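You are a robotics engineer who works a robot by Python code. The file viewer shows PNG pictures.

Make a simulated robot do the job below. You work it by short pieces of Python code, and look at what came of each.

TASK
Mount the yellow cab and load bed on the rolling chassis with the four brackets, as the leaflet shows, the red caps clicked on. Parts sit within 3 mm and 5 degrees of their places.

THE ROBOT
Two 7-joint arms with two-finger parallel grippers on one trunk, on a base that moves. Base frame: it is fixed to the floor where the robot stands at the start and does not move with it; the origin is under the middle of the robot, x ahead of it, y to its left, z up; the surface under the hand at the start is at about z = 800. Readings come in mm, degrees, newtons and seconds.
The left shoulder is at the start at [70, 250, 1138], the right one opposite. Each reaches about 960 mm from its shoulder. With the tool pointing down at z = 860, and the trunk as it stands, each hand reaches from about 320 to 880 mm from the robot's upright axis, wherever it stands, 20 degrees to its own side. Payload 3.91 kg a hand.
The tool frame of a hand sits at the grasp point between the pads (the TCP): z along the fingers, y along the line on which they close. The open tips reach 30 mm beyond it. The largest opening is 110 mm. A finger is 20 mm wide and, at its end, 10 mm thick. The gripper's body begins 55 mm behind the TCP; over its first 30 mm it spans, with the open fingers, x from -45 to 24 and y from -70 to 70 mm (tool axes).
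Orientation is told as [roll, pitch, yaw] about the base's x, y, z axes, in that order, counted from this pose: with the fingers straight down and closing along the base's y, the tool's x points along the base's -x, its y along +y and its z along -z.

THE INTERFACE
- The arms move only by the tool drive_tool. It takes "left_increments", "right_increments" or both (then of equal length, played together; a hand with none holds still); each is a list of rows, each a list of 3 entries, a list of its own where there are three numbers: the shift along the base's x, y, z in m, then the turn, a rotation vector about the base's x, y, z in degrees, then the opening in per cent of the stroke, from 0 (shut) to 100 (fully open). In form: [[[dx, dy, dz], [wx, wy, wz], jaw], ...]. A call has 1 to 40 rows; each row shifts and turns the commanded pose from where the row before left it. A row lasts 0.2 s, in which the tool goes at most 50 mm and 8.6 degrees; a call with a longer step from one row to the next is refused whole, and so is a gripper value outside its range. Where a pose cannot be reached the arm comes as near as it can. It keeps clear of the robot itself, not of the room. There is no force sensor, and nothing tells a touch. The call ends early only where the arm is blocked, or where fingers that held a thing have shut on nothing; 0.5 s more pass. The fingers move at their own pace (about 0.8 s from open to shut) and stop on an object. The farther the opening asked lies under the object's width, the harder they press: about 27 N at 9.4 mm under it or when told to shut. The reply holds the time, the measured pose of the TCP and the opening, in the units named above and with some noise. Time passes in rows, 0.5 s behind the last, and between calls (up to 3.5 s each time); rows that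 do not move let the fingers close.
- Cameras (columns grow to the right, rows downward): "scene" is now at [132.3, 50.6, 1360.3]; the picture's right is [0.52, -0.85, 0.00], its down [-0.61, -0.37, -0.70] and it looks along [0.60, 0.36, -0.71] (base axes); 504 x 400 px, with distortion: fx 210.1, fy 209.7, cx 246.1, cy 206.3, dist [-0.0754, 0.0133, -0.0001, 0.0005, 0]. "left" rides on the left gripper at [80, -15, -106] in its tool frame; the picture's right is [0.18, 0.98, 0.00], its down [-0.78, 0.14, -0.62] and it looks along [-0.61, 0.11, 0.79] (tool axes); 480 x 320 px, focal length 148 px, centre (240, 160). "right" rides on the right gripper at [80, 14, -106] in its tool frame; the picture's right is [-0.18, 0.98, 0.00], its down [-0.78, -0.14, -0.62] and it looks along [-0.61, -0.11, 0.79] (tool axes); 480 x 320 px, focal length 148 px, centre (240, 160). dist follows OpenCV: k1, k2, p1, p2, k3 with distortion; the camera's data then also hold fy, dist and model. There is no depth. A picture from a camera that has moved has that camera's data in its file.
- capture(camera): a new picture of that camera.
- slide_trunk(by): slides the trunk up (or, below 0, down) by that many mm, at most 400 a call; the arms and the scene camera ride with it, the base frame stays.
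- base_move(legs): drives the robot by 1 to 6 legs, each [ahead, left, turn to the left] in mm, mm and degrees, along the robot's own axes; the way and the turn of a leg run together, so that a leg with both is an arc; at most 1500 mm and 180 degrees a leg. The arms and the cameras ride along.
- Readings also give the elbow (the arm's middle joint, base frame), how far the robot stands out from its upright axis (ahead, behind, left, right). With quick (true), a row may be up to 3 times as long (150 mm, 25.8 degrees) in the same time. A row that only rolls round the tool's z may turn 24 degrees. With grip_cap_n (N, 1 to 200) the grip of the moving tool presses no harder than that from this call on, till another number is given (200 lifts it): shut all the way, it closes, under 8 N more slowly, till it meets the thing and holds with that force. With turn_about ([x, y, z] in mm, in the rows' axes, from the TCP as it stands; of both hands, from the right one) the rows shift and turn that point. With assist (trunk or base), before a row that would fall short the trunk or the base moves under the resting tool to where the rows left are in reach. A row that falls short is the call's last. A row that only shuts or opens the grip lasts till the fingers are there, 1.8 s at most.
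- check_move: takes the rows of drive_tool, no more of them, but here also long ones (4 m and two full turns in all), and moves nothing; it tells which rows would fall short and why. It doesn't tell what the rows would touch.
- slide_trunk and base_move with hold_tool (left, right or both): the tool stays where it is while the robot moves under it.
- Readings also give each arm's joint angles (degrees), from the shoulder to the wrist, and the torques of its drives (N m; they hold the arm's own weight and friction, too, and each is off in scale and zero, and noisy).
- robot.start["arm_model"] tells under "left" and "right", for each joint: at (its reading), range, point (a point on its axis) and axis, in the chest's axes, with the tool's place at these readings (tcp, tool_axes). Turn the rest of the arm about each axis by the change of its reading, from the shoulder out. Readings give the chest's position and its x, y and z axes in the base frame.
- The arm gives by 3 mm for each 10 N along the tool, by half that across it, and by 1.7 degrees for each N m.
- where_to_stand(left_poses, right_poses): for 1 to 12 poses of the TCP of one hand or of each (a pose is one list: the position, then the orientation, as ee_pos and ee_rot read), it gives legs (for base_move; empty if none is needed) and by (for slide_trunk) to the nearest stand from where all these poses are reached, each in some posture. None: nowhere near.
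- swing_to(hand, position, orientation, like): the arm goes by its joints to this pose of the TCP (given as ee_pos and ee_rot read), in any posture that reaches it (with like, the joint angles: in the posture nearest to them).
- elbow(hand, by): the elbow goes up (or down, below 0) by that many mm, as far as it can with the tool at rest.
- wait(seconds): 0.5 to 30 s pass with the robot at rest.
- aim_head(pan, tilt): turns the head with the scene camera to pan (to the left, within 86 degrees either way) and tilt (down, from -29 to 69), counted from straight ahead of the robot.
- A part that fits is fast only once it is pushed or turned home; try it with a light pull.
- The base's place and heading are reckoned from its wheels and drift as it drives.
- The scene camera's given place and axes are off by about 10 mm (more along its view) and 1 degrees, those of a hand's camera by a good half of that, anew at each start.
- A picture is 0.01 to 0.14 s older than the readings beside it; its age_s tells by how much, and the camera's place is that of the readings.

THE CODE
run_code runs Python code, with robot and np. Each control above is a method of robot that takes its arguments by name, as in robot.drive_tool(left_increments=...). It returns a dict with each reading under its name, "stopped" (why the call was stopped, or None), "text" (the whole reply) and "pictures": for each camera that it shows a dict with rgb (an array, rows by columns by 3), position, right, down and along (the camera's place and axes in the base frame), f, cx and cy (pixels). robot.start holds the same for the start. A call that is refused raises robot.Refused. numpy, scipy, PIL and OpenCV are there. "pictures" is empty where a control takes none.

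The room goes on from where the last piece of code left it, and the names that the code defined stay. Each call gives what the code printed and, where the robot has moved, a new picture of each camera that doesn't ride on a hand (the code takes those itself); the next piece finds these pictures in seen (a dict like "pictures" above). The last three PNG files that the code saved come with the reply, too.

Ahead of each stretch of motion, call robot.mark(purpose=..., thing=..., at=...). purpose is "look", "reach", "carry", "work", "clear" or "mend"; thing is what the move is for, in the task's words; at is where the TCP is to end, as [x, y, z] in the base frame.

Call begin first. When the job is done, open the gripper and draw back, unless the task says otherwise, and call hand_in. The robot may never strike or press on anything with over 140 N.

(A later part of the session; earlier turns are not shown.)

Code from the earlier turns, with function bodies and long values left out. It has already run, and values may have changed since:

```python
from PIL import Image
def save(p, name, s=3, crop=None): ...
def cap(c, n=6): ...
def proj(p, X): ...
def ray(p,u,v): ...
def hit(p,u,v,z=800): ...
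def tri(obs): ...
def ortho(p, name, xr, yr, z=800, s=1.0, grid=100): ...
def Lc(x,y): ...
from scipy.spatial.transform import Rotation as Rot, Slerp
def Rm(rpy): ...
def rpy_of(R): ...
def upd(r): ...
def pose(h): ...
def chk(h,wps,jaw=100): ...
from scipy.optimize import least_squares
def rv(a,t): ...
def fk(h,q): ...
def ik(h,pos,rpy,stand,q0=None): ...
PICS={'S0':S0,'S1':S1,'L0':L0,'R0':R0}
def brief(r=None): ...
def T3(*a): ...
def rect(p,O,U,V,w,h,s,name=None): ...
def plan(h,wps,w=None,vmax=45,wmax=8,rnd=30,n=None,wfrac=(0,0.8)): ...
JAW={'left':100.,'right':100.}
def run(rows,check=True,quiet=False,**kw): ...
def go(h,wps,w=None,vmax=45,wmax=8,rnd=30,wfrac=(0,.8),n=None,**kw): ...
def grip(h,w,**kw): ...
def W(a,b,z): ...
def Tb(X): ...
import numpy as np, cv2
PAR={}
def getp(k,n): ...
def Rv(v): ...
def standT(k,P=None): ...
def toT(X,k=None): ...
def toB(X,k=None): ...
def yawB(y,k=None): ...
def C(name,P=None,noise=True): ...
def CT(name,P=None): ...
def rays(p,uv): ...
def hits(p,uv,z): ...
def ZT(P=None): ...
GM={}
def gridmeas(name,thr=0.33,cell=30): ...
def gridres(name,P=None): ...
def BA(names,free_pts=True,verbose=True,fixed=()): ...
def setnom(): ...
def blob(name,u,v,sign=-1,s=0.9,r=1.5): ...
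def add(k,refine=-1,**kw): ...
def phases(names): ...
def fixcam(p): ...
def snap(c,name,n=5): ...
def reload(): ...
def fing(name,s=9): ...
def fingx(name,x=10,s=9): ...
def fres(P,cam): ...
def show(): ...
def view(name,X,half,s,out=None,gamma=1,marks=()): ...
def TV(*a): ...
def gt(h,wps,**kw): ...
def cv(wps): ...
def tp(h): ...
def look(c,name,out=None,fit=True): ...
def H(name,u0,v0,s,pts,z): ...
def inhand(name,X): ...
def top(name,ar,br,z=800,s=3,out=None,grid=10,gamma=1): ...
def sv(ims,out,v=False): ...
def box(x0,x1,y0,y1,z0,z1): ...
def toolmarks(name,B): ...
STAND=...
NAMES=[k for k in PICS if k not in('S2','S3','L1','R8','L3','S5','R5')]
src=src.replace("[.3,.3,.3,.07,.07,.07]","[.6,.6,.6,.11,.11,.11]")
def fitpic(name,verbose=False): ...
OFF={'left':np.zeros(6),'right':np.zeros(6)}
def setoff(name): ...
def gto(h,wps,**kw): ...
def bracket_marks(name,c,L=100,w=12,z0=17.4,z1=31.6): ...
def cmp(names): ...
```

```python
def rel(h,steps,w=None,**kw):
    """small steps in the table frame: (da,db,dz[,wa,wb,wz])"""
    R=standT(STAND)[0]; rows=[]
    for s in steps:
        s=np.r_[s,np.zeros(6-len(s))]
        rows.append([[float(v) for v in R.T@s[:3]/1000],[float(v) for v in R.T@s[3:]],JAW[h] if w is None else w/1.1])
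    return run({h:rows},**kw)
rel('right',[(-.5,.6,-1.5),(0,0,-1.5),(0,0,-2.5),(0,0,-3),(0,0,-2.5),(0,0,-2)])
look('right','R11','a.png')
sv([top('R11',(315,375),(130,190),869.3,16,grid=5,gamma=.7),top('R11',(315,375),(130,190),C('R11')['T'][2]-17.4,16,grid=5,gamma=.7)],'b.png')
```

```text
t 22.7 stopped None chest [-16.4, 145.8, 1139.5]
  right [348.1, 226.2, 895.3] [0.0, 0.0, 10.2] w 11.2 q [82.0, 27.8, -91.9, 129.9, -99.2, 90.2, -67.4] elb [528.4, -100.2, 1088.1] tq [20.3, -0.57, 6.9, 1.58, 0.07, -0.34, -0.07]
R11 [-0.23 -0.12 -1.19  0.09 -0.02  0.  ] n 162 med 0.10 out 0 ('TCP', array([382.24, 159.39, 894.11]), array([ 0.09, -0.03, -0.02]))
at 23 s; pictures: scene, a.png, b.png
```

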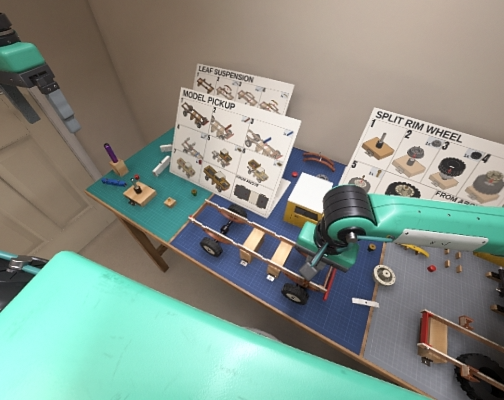

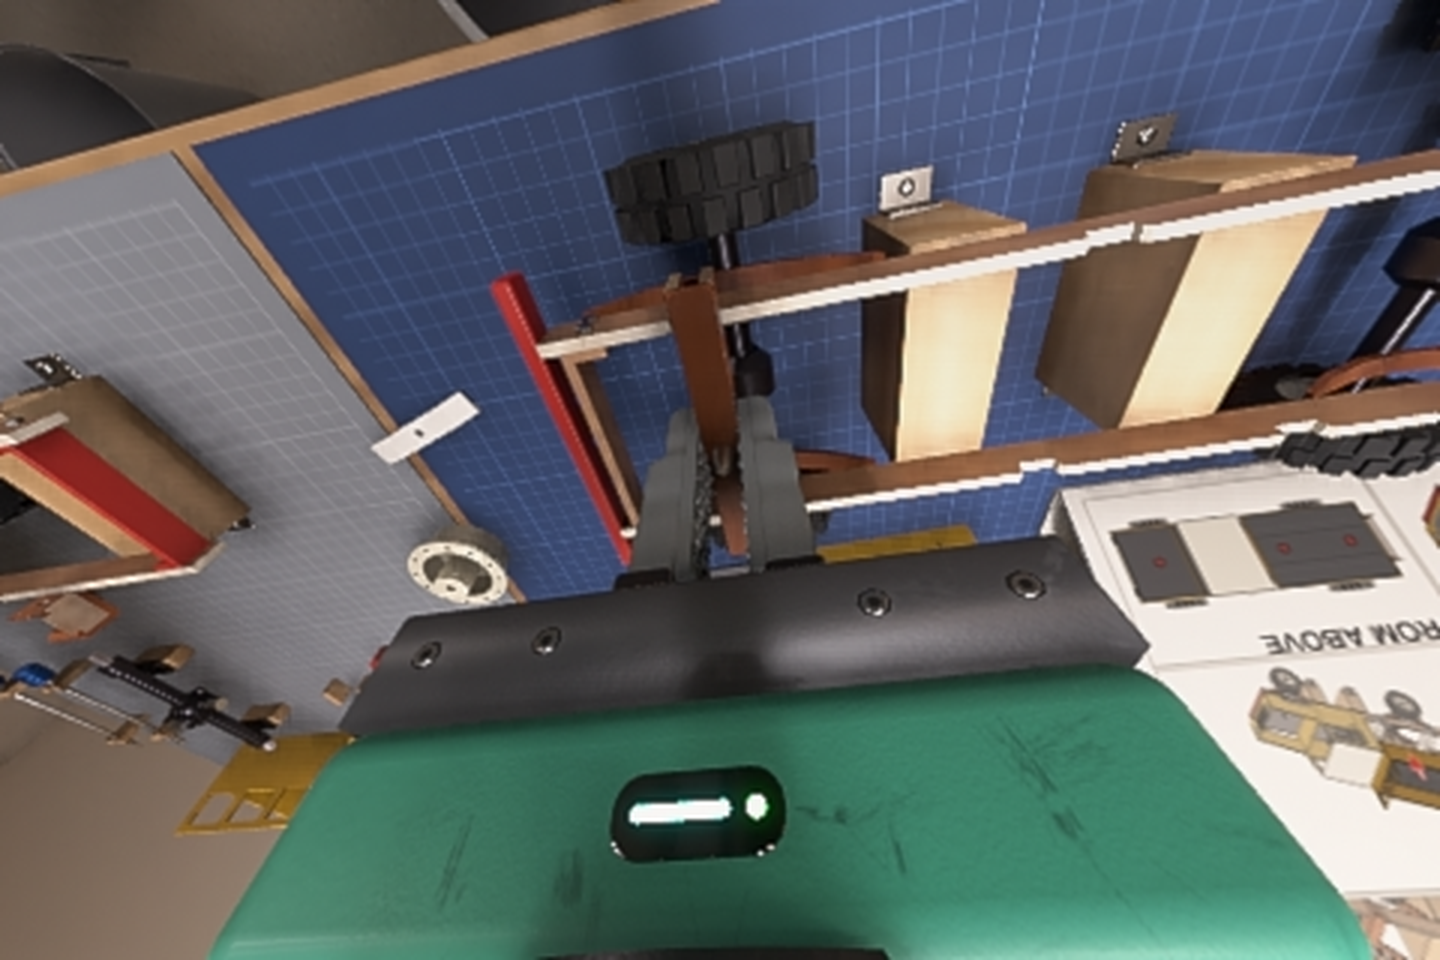

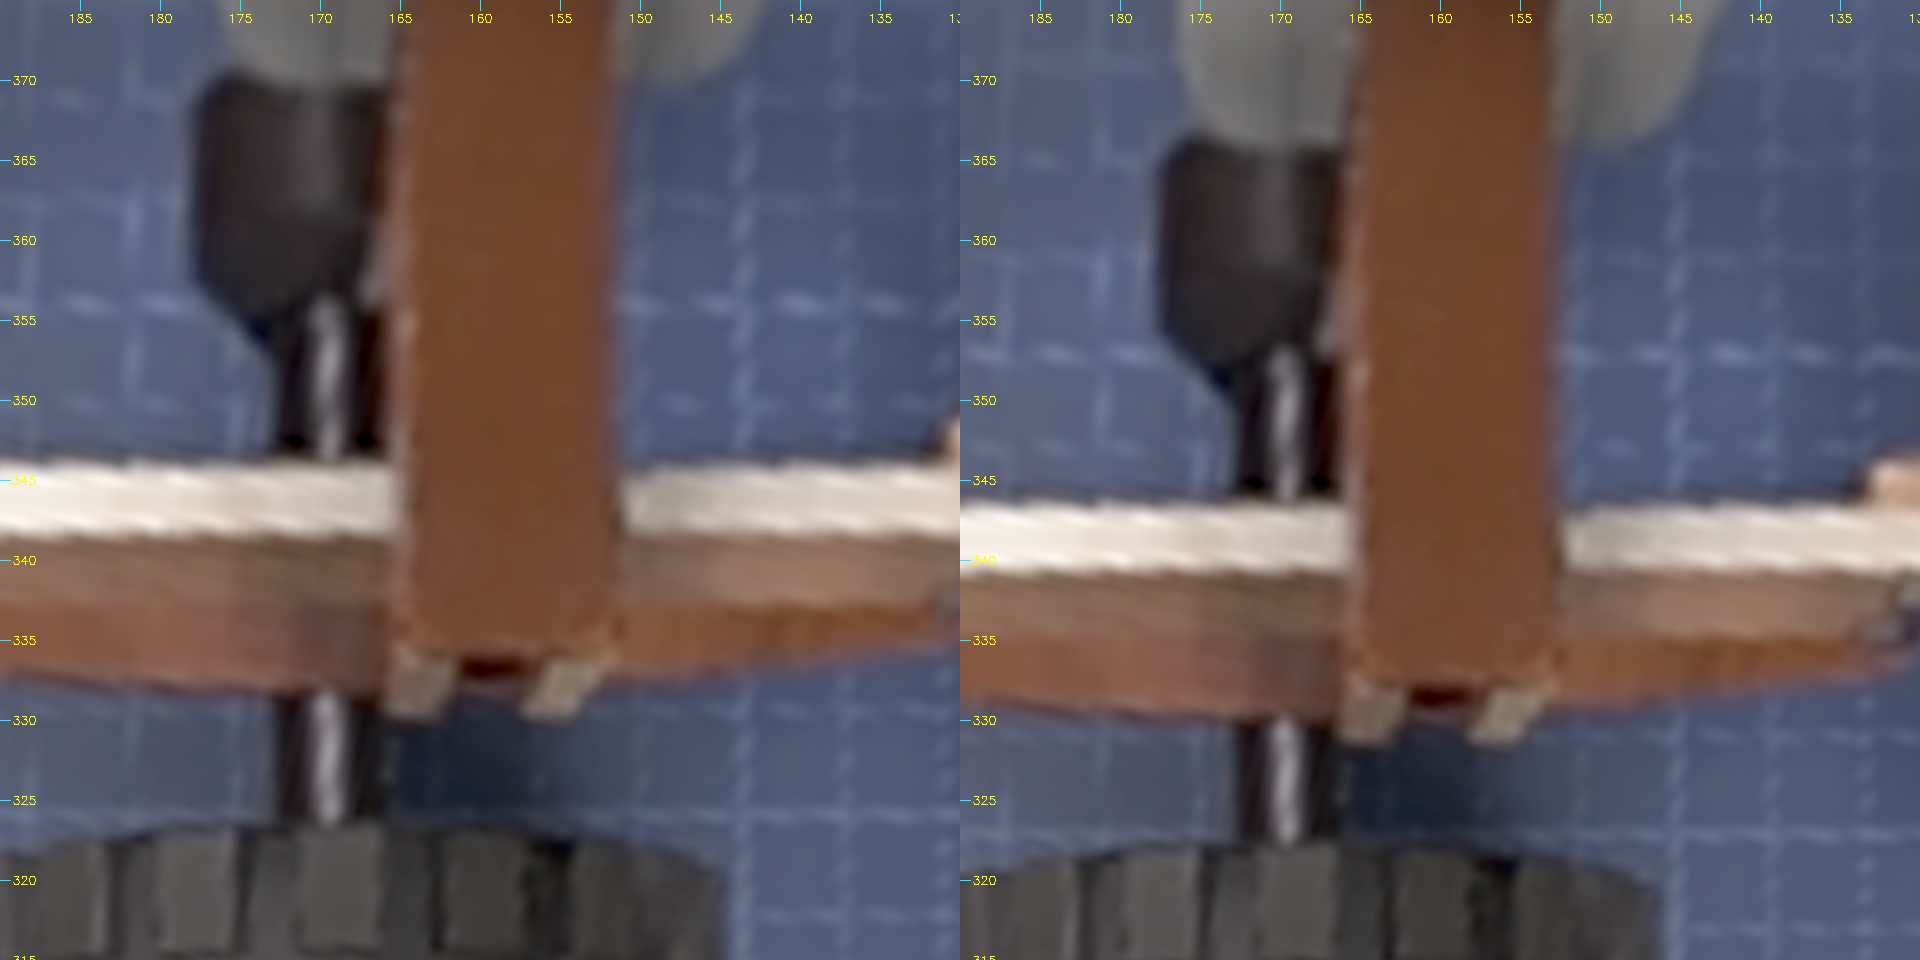

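```python
robot.mark(purpose='work',thing='brown bracket',at=list(toB([382,158.6,892])))
rel('right',[(0,-.6,-2),(0,0,-2),(0,0,-1.5)])
look('right','R12')
sv([top('R12',(315,375),(130,190),869.3,16,grid=5,gamma=.7),top('R12',(315,375),(130,190),C('R12')['T'][2]-17.4,16,grid=5,gamma=.7)],'b.png')
def crop(name,box,s,gamma=.7):
    im=np.array(Image.fromarray(PICS[name]['rgb']).crop(box).resize(((box[2]-box[0])*s,(box[3]-box[1])*s),Image.BICUBIC))
    im=np.clip(255*(im/255.)**gamma,0,255).astype(np.uint8); cv2.putText(im,'%s %d,%d x%d'%(name,box[0],box[1],s),(3,14),0,.5,(255,255,0),1); return im
sv([crop(k,(210,80,270,195),10) for k in('R10','R11','R12')],'a.png')
```

```text
t 23.4 stopped None chest [-16.4, 145.7, 1139.6]
  right [349.4, 225.0, 890.5] [0.1, 0.0, 10.2] w 11.2 q [81.7, 27.8, -92.2, 129.9, -99.8, 90.0, -67.5] elb [531.4, -100.9, 1083.8] tq [16.96, -0.22, 4.21, 1.94, 0.24, -0.61, -0.08]
R12 [-1.43  0.82  0.17 -0.   -0.03  0.01] n 167 med 0.14 out 0 ('TCP', array([382.29, 159.11, 890.67]), array([ 0.09, -0.03, -0.02]))
at 23 s; pictures: scene, b.png, a.png
```

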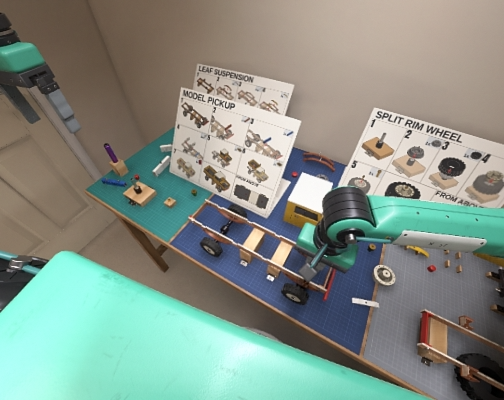

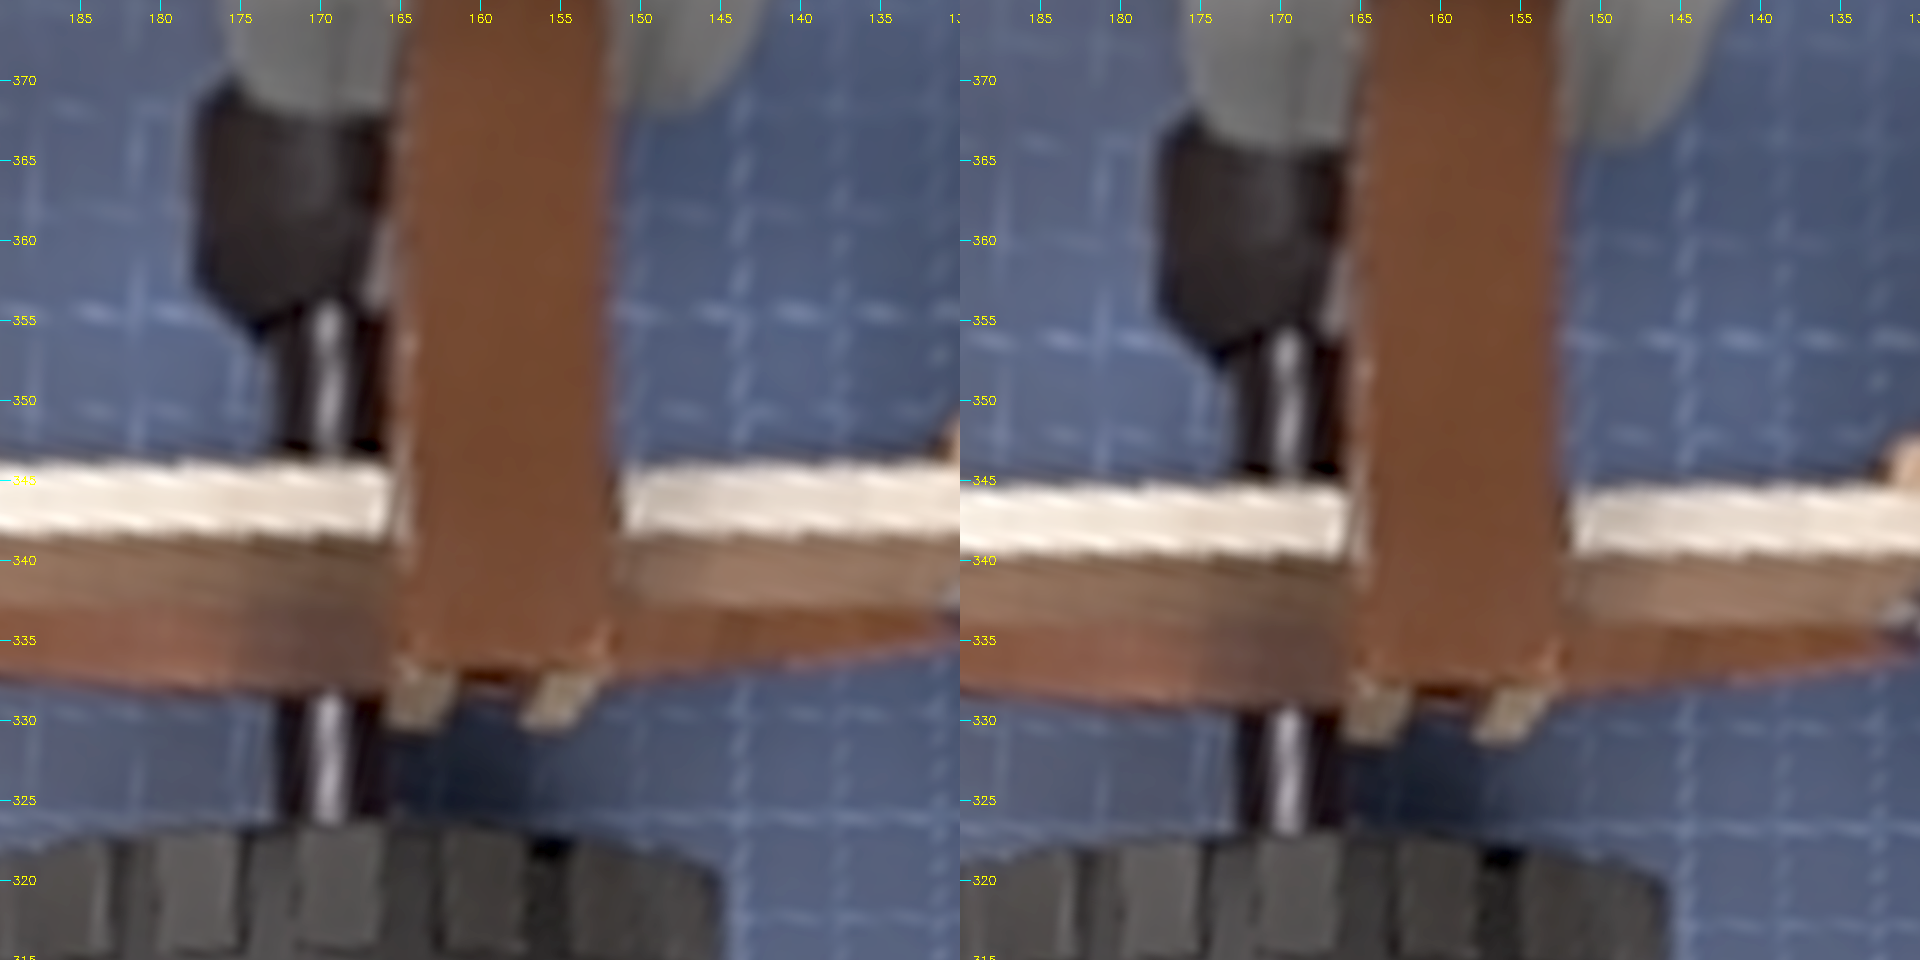

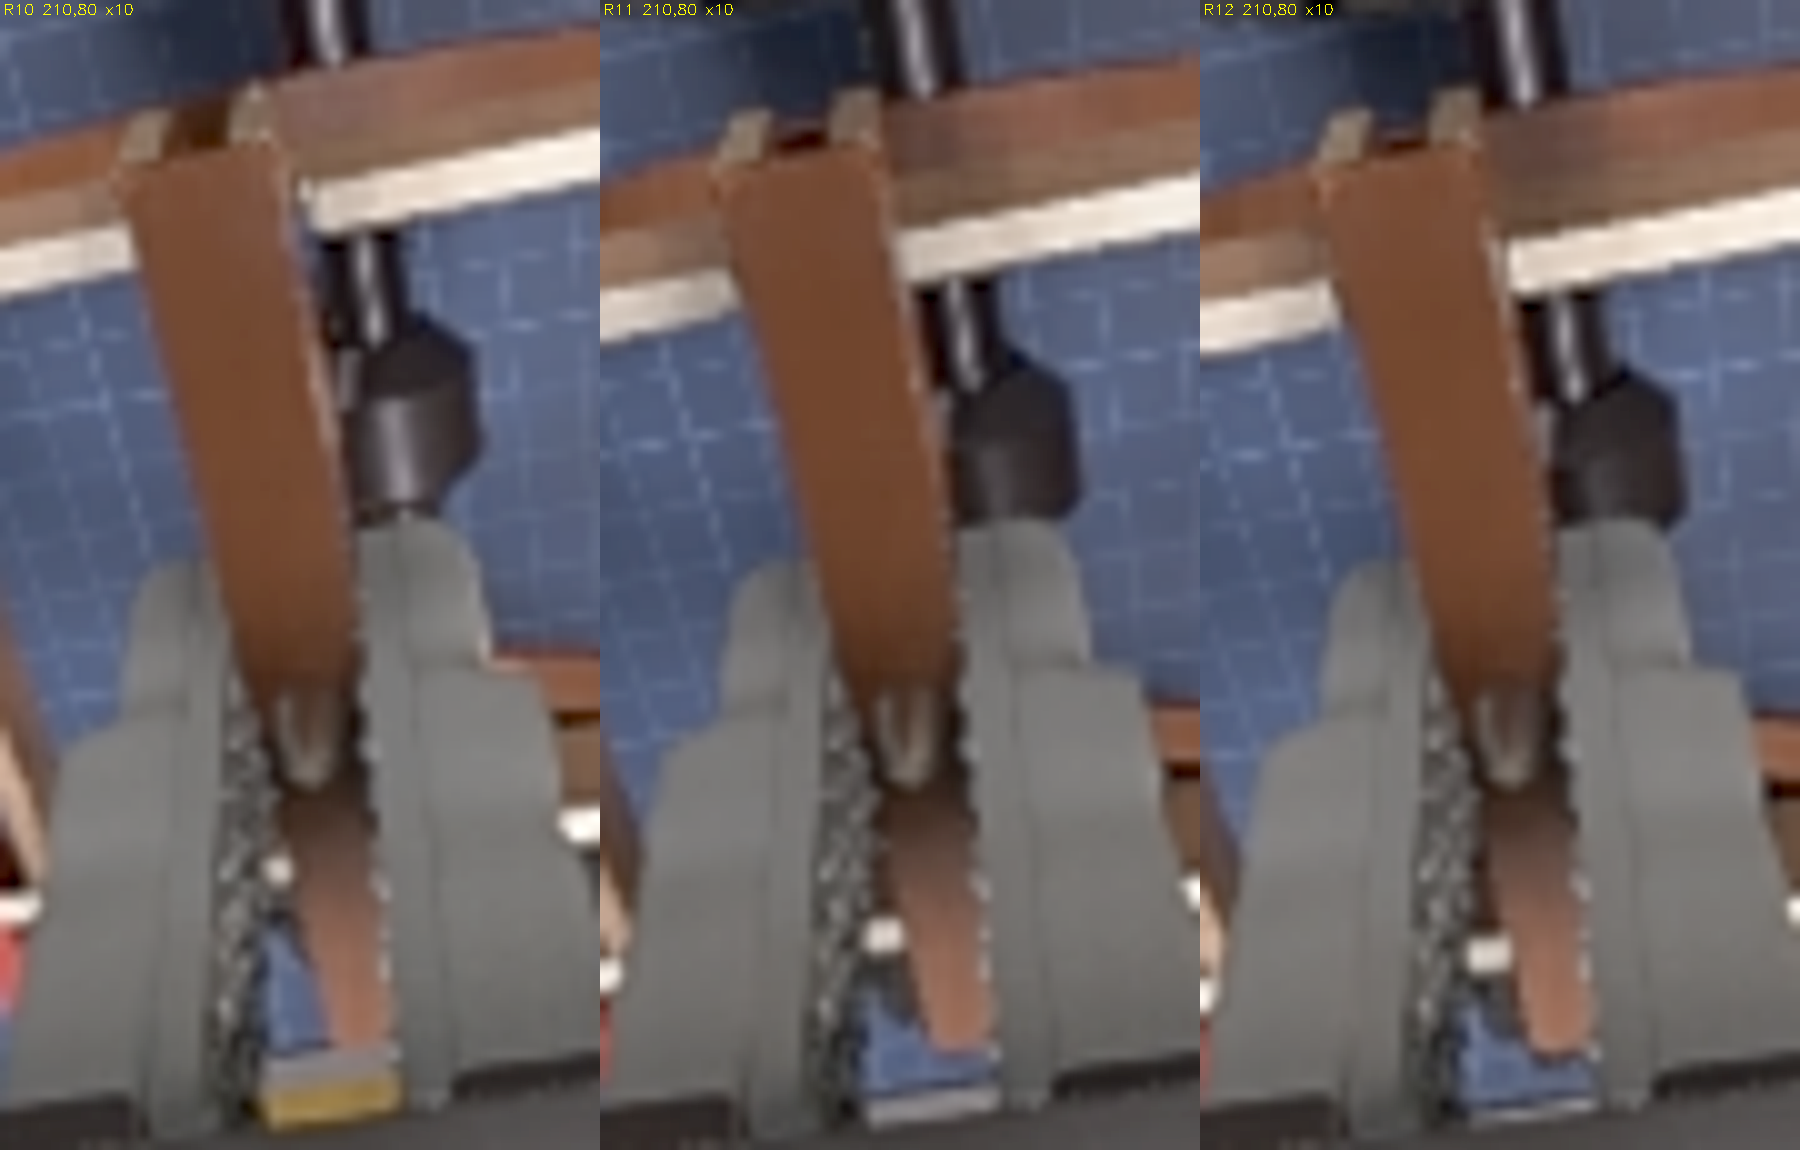

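```python
rel('right',[(0,0,-2),(0,0,-2)])
look('right','R13')
sv([crop(k,(210,80,270,195),10) for k in('R11','R12','R13')],'a.png')
```

```text
t 24.0 stopped None chest [-16.9, 145.5, 1139.7]
  right [349.4, 225.0, 890.5] [0.1, 0.0, 10.1] w 11.2 q [81.6, 27.8, -92.2, 129.8, -99.8, 90.0, -67.6] elb [531.4, -100.9, 1083.8] tq [14.61, -0.24, 1.92, 1.33, 0.16, -0.79, -0.12]
R13 [-1.44  0.85  0.1  -0.   -0.03  0.07] n 169 med 0.12 out 0 ('TCP', array([382.29, 159.14, 890.6 ]), array([ 0.09, -0.03, -0.05]))
at 24 s; pictures: scene, a.png
```

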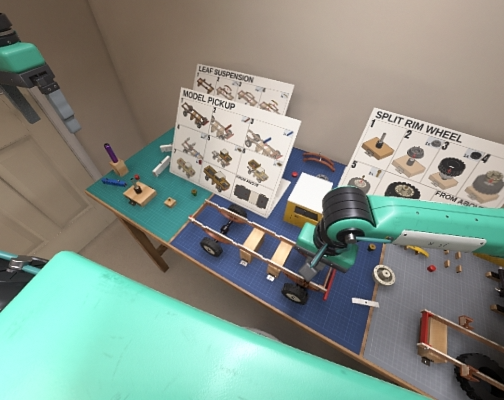

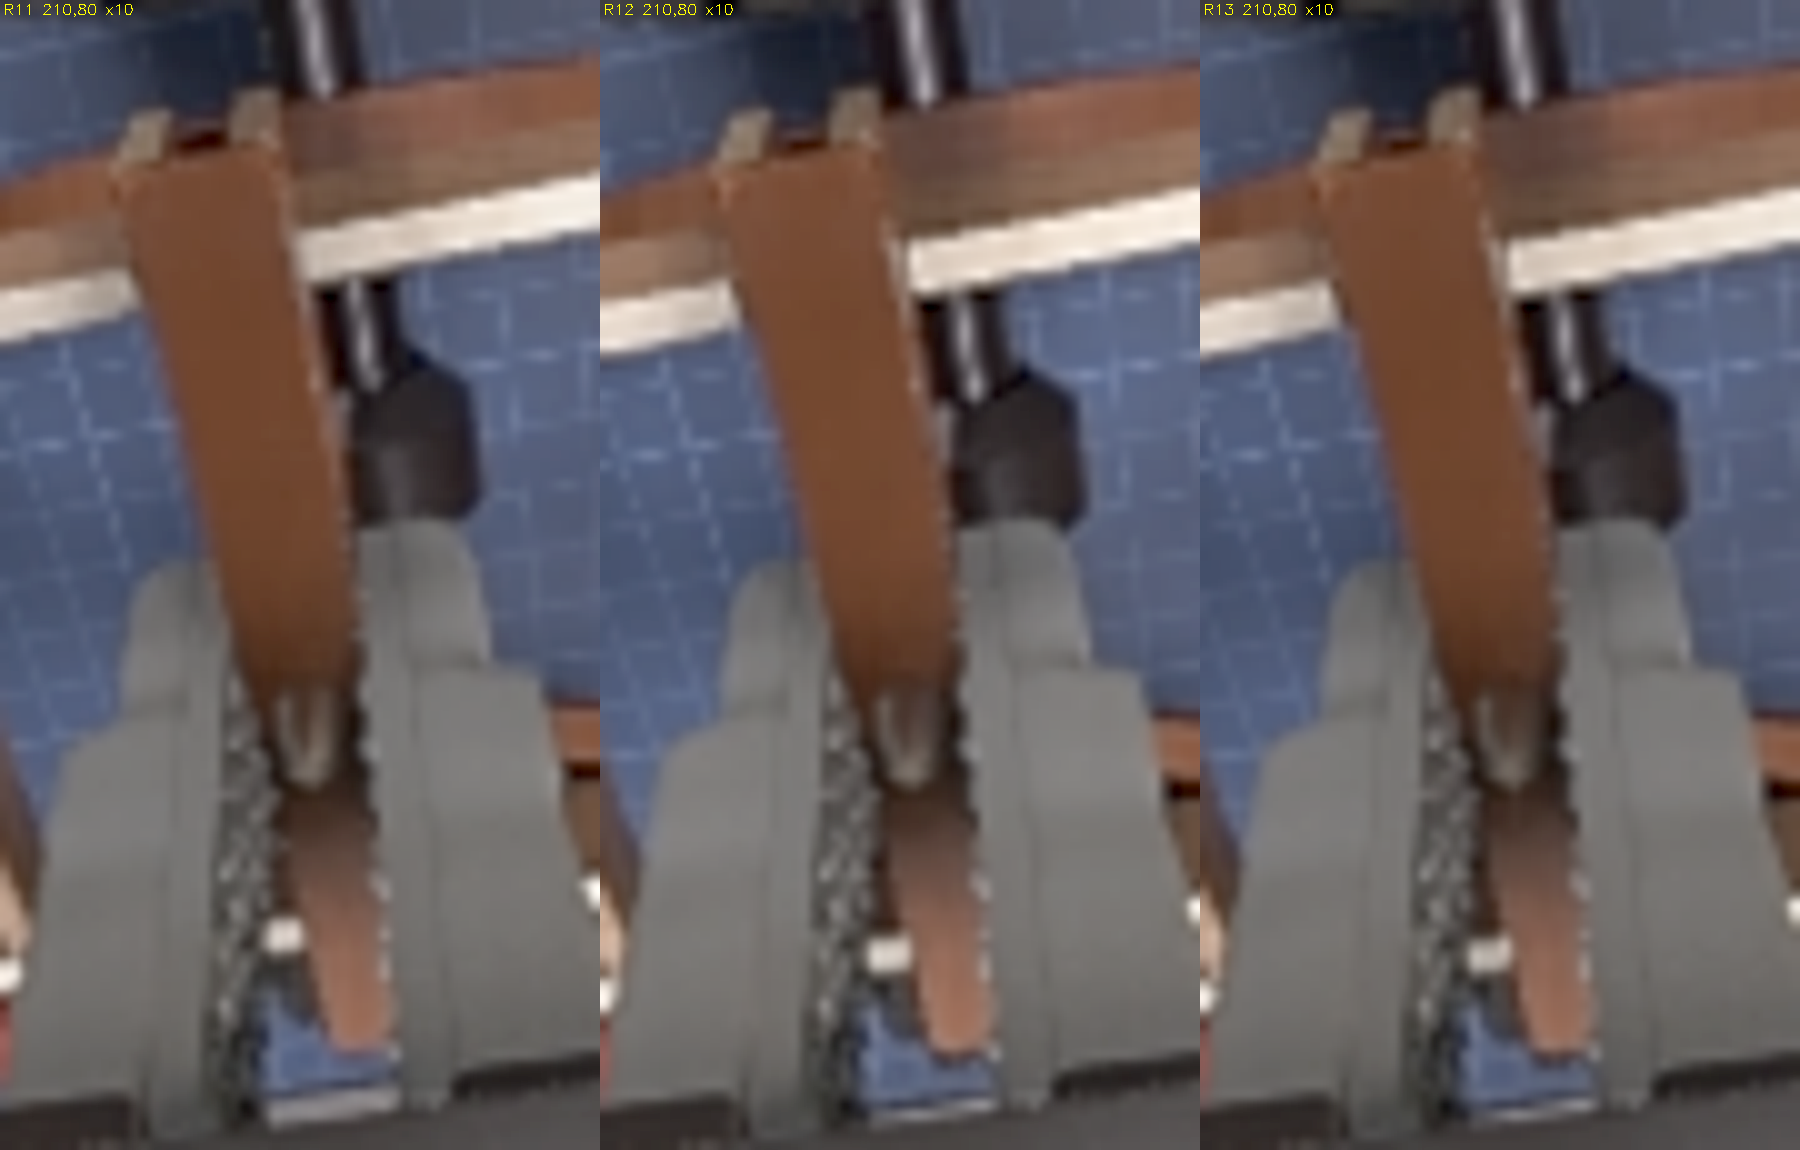

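```python
rel('right',[(0,0,3.5),(0,0,3.5),(0,0,2.2)])
look('right','R14')
```

```text
t 24.9 stopped None chest [-16.2, 146.0, 1139.4]
  right [348.7, 223.7, 893.7] [0.1, -0.2, 10.0] w 11.2 q [82.0, 27.8, -91.8, 130.1, -99.4, 90.3, -67.3] elb [530.7, -100.5, 1086.3] tq [20.25, -0.53, 6.99, 2.82, 0.44, -0.3, -0.07]
R14 [-0.81  2.04  0.12 -0.01  0.1   0.16] n 161 med 0.11 out 0 ('TCP', array([382.21, 159.05, 893.82]), array([ 0.11, -0.1 , -0.06]))
at 25 s; pictures: scene
```

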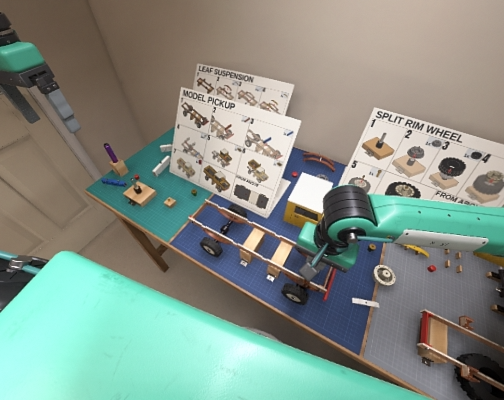

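```python
rel('right',[(0,-.2,-2.5),(0,0,-2)])
look('right','R15')
robot.mark(purpose='clear',thing='brown bracket',at=list(toB([382,159,950])))
grip('right',30)
def both(wl,wr,kl={},kr={},**kw):
    a=plan('left',cv(wl),**kl); b=plan('right',cv(wr),**kr); N=max(len(a),len(b))
    return run({'left':plan('left',cv(wl),n=N,**kl),'right':plan('right',cv(wr),n=N,**kr)},**kw)
robot.mark(purpose='reach',thing='blue bracket',at=list(toB([350,880,830])))
r=both([(335,860,1000,-72)],[(382,159,965,0),(440,150,1000,0),(570,140,1000,0)],kl=dict(w=26),kr=dict(w=110,wfrac=(.35,1)))
look('right','R16','a.png'); look('left','L5','b.png'); look('scene','S7','c.png')
```

```text
t 25.6 stopped None chest [-16.2, 145.9, 1139.6]
  right [349.3, 224.4, 891.3] [0.1, -0.1, 10.0] w 11.2 q [81.6, 27.8, -92.1, 130.0, -99.8, 90.1, -67.4] elb [531.6, -99.8, 1084.2] tq [18.33, -0.1, 5.88, 2.35, 0.49, -0.47, -0.12]
R15 [-1.35  1.4  -0.64  0.01  0.05  0.17] n 163 med 0.10 out 0 ('TCP', array([382.27, 159.09, 890.66]), array([ 0.12, -0.05, -0.06]))
t 26.4 stopped None chest [-16.6, 145.9, 1139.5]
  right [347.9, 224.8, 889.8] [0.0, 0.0, 10.1] w 30.1 q [81.5, 27.8, -92.2, 130.0, -99.9, 90.1, -67.4] elb [525.4, -98.7, 1084.5] tq [21.0, -0.06, 7.21, 1.43, -0.14, 0.15, -0.03]
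t 30.0 stopped None chest [-16.5, 145.8, 1135.2]
  left [175.8, 905.0, 1002.1] [0.1, -0.2, -61.5] w 26.0 q [31.1, 94.2, -26.2, 95.6, 94.2, -94.3, -78.2] elb [-175.0, 777.6, 1164.2] tq [9.12, 19.76, 11.06, 0.78, 0.11, -0.16, 0.1]
  right [536.9, 241.2, 999.6] [0.0, 0.1, 10.1] w 109.3 q [91.0, 32.4, -83.0, 104.1, -87.4, 96.9, -97.7] elb [530.5, -127.5, 1146.3] tq [24.88, -0.06, 8.55, -0.5, -0.17, 0.07, -0.1]
R16 [-0.95  0.31 -0.53  0.03  0.08  0.03] n 198 med 0.12 out 0 ('TCP', array([570.08, 141.18, 999.07]), array([ 0.04,  0.17, -0.09]))
L5 [-1.03  1.19 -0.23  0.14  0.1  -0.  ] n 66 med 0.17 out 0 ('TCP', array([ 332.59,  859.42, 1001.87]), array([  0.08,  -0.03, -71.73]))
S7 [-0.01  0.38 -0.26  0.02 -0.01  0.02] n 167 med 0.16 out 0
at 30 s; pictures: scene, a.png, b.png, c.png
```

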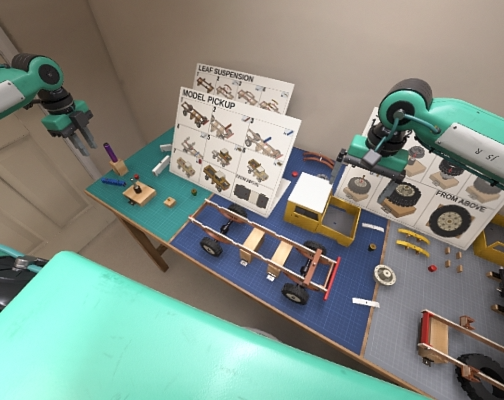

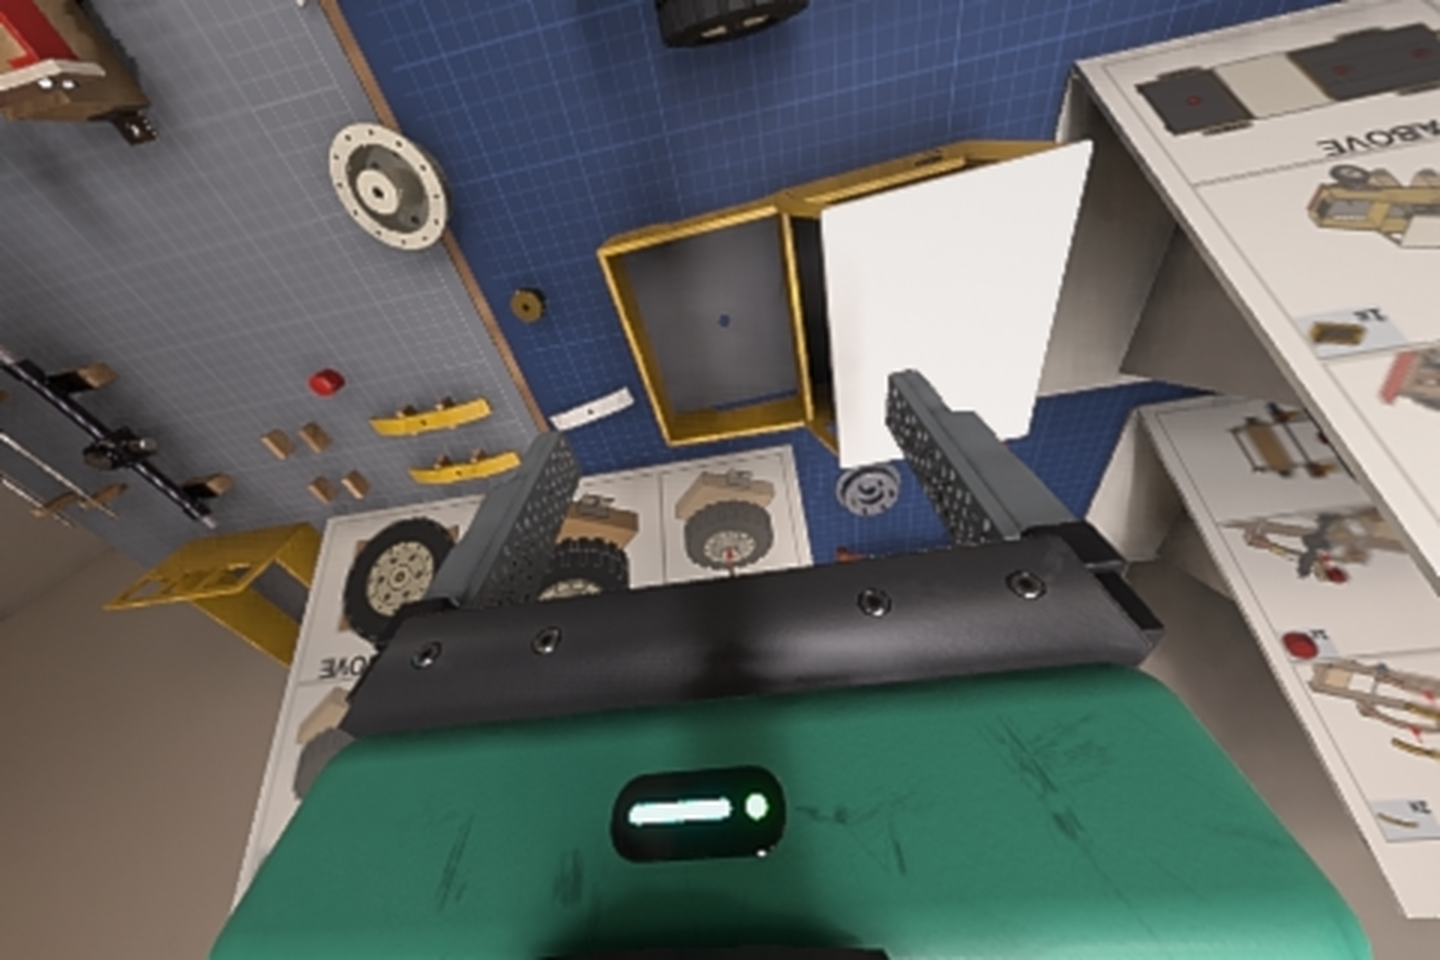

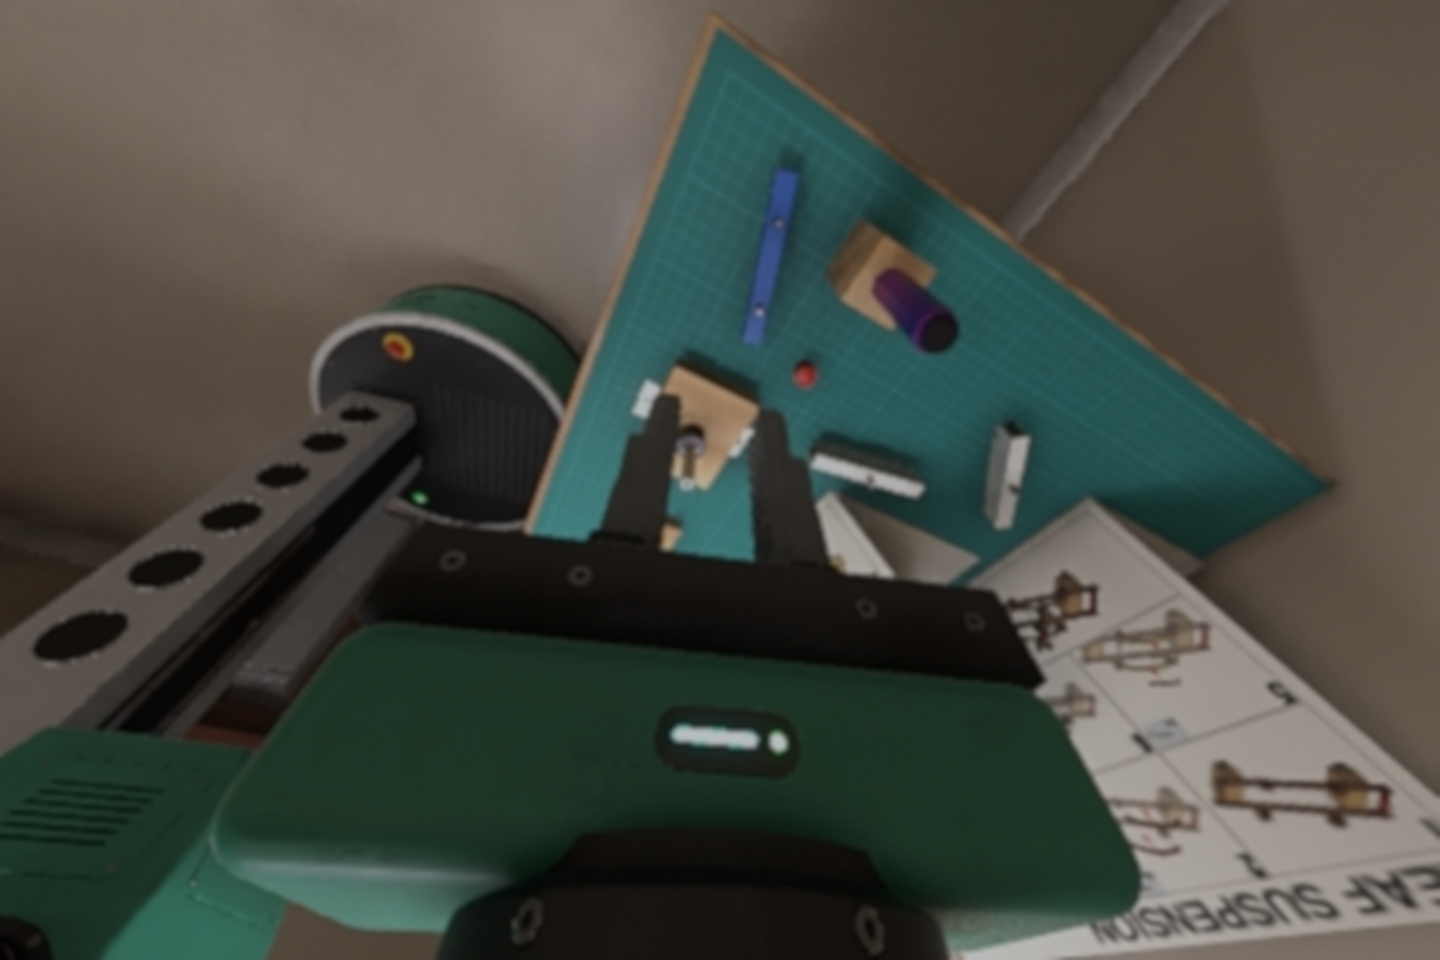

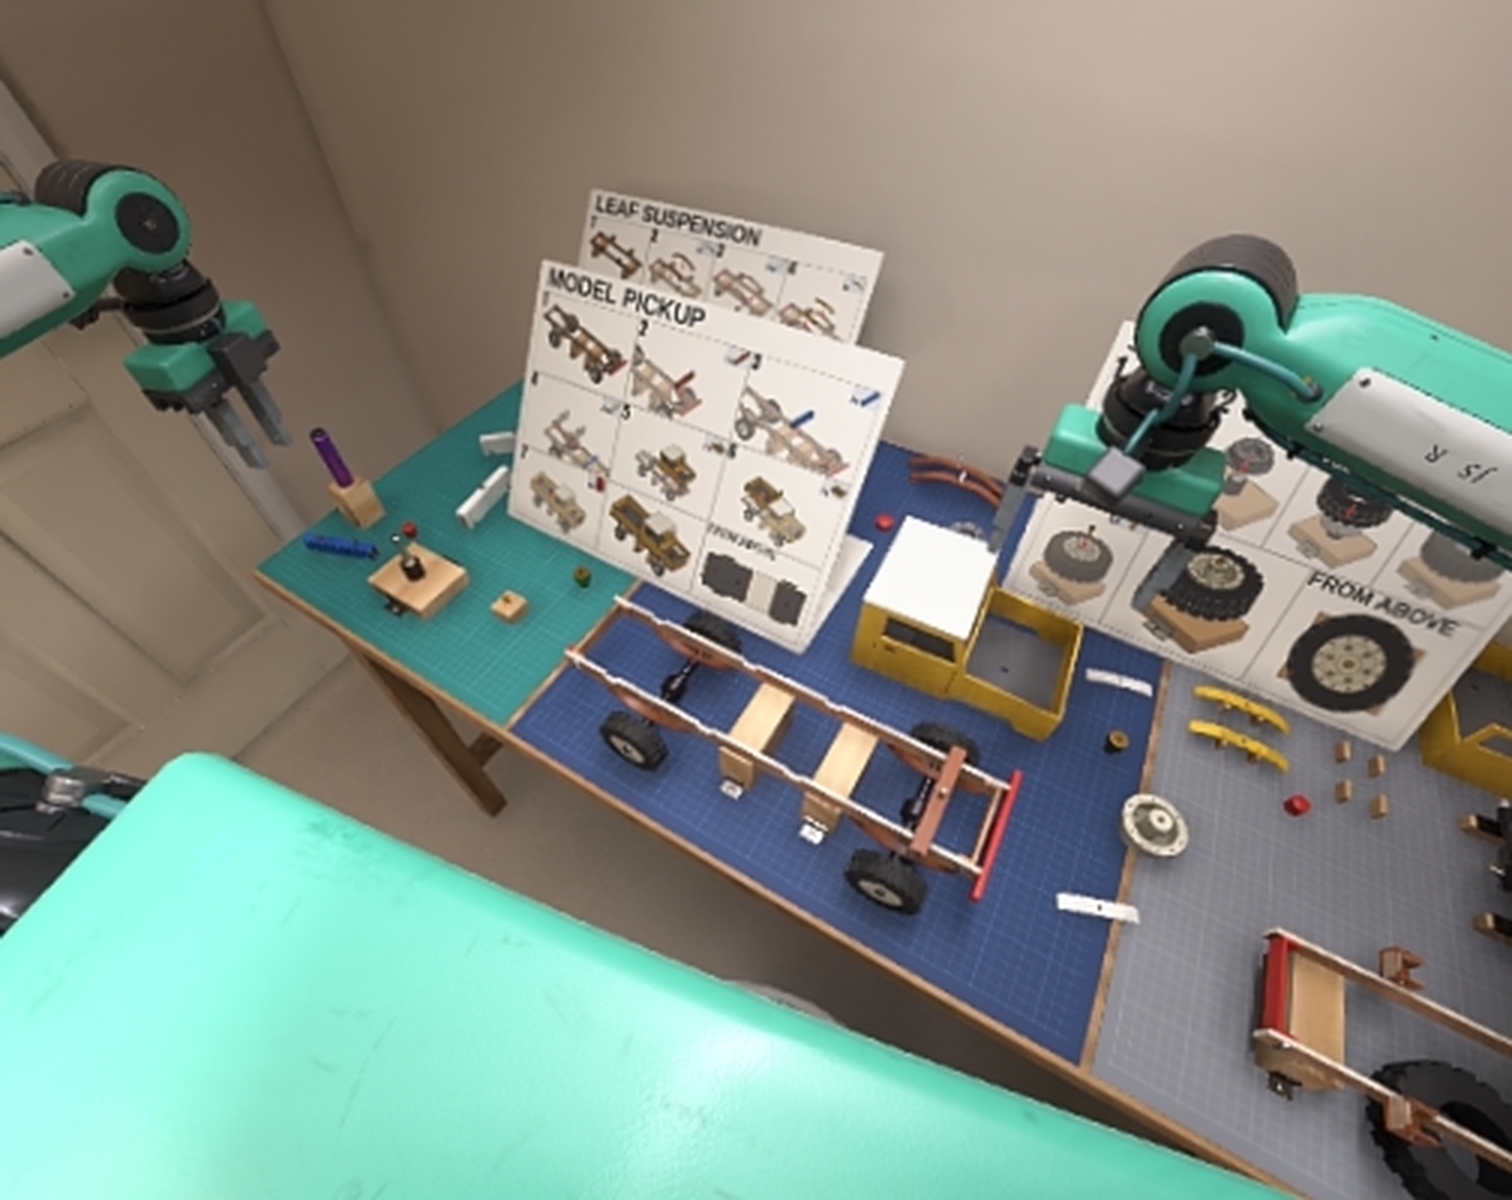

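```python
NAMES+=['R10','R12','R16','L5','S7']; BA(NAMES,verbose=0); show(); fitpic('L5',True)
sv([top('L5',(310,440),(810,950),811.3,7,grid=10,gamma=.6),top('L4',(310,440),(810,950),811.3,7,grid=10,gamma=.6)],'a.png')
sv([top('L5',(440,680),(740,900),823,4,grid=10,gamma=.6),top('L4',(440,680),(740,900),823,4,grid=10,gamma=.6),top('L0',(440,680),(740,900),823,4,grid=10,gamma=.6)],'b.png')
print('driver top',TV(('S7',0,0,3,319,433),('L5',0,0,3,936,332),('L0',0,0,3,1400,240)))
print('driver bottom',TV(('S7',0,0,3,346,483),('L5',0,0,3,892,287)))
print('post top',TV(('S0',0,0,3,204,620),('L5',0,0,3,686,484)))
print('pBL',TV(('S7',0,0,3,507,514),('L5',0,0,3,833,492),('L4',0,0,3,697,453)))
print('pTL',TV(('S7',0,0,3,542,260),('L0',0,0,3,1105,612)),'pTR',TV(('S7',0,0,3,905,360),('L4',0,0,3,165,614)))
print('leafBL',H('L5',0,0,3,[(1092,497),(980,558)],800))
Image.fromarray(crop('R16',(400,150,480,230),14,1)[::-1,::-1]).save('c.png')
```

```text
ph [ 6.18 -2.82 -0.    0.    0.   -0.  ]
zt [-2.41]
gs [-0.04  0.02]
('he', 'left') [ 3.81  0.09 -4.31 -0.36 -0.94  0.21 -0.29]
('he', 'right') [-0.32 -1.59  3.72 -0.05  0.    0.58  0.03]
('he', 'scene') [-2.27  0.51  5.89  0.47  0.18 -0.42 -0.13]
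('st', 0) [ 0.    0.   -0.01]
('st', 1) [ 0.51 -1.71 -0.22]
fing [-0.45 -0.03  0.39]
('st', 2) [-0.12 -2.32 -0.22]
[-0.37  0.86  0.45 -0.61  0.69 -0.01] [ 0.65 -1.23 -1.23  0.87  0.05  0.64] [  79.41   12.73 -101.79] [  83.82  -11.   -109.49]
L5 [-0.4   0.56 -0.11  0.07  0.03 -0.02] n 66 med 0.16 out 0 ('TCP', array([ 332.39,  859.29, 1001.99]), array([  0.1 ,  -0.12, -71.74]))
driver top (array([406.12, 917.71, 926.88]), [array([-0.5,  0.3]), array([0.6, 0.7]), array([-0.6,  0.4])])
driver bottom (array([407.24, 918.38, 854.58]), [array([ 0.2, -0.2]), array([-0.5, -0.4])])
post top (array([361.16, 756.87, 878.02]), [array([-0.,  0.]), array([0.1, 0. ])])
pBL (array([502.04, 754.36, 802.59]), [array([ 0.1, -0.2]), array([-0.4, -0.4]), array([-0.1,  0.1])])
pTL (array([ 658.29,  758.69, 1057.88]), [array([ 0.2, -0.1]), array([ 0.3, -0.2])]) pTR (array([ 645.99,  332.03, 1062.95]), [array([-0.1,  0.2]), array([-0.1,  0.2])])
leafBL [[717.55 859.31 800.  ]
 [693.11 751.82 800.  ]]
at 30 s; pictures: a.png, b.png, c.png
```

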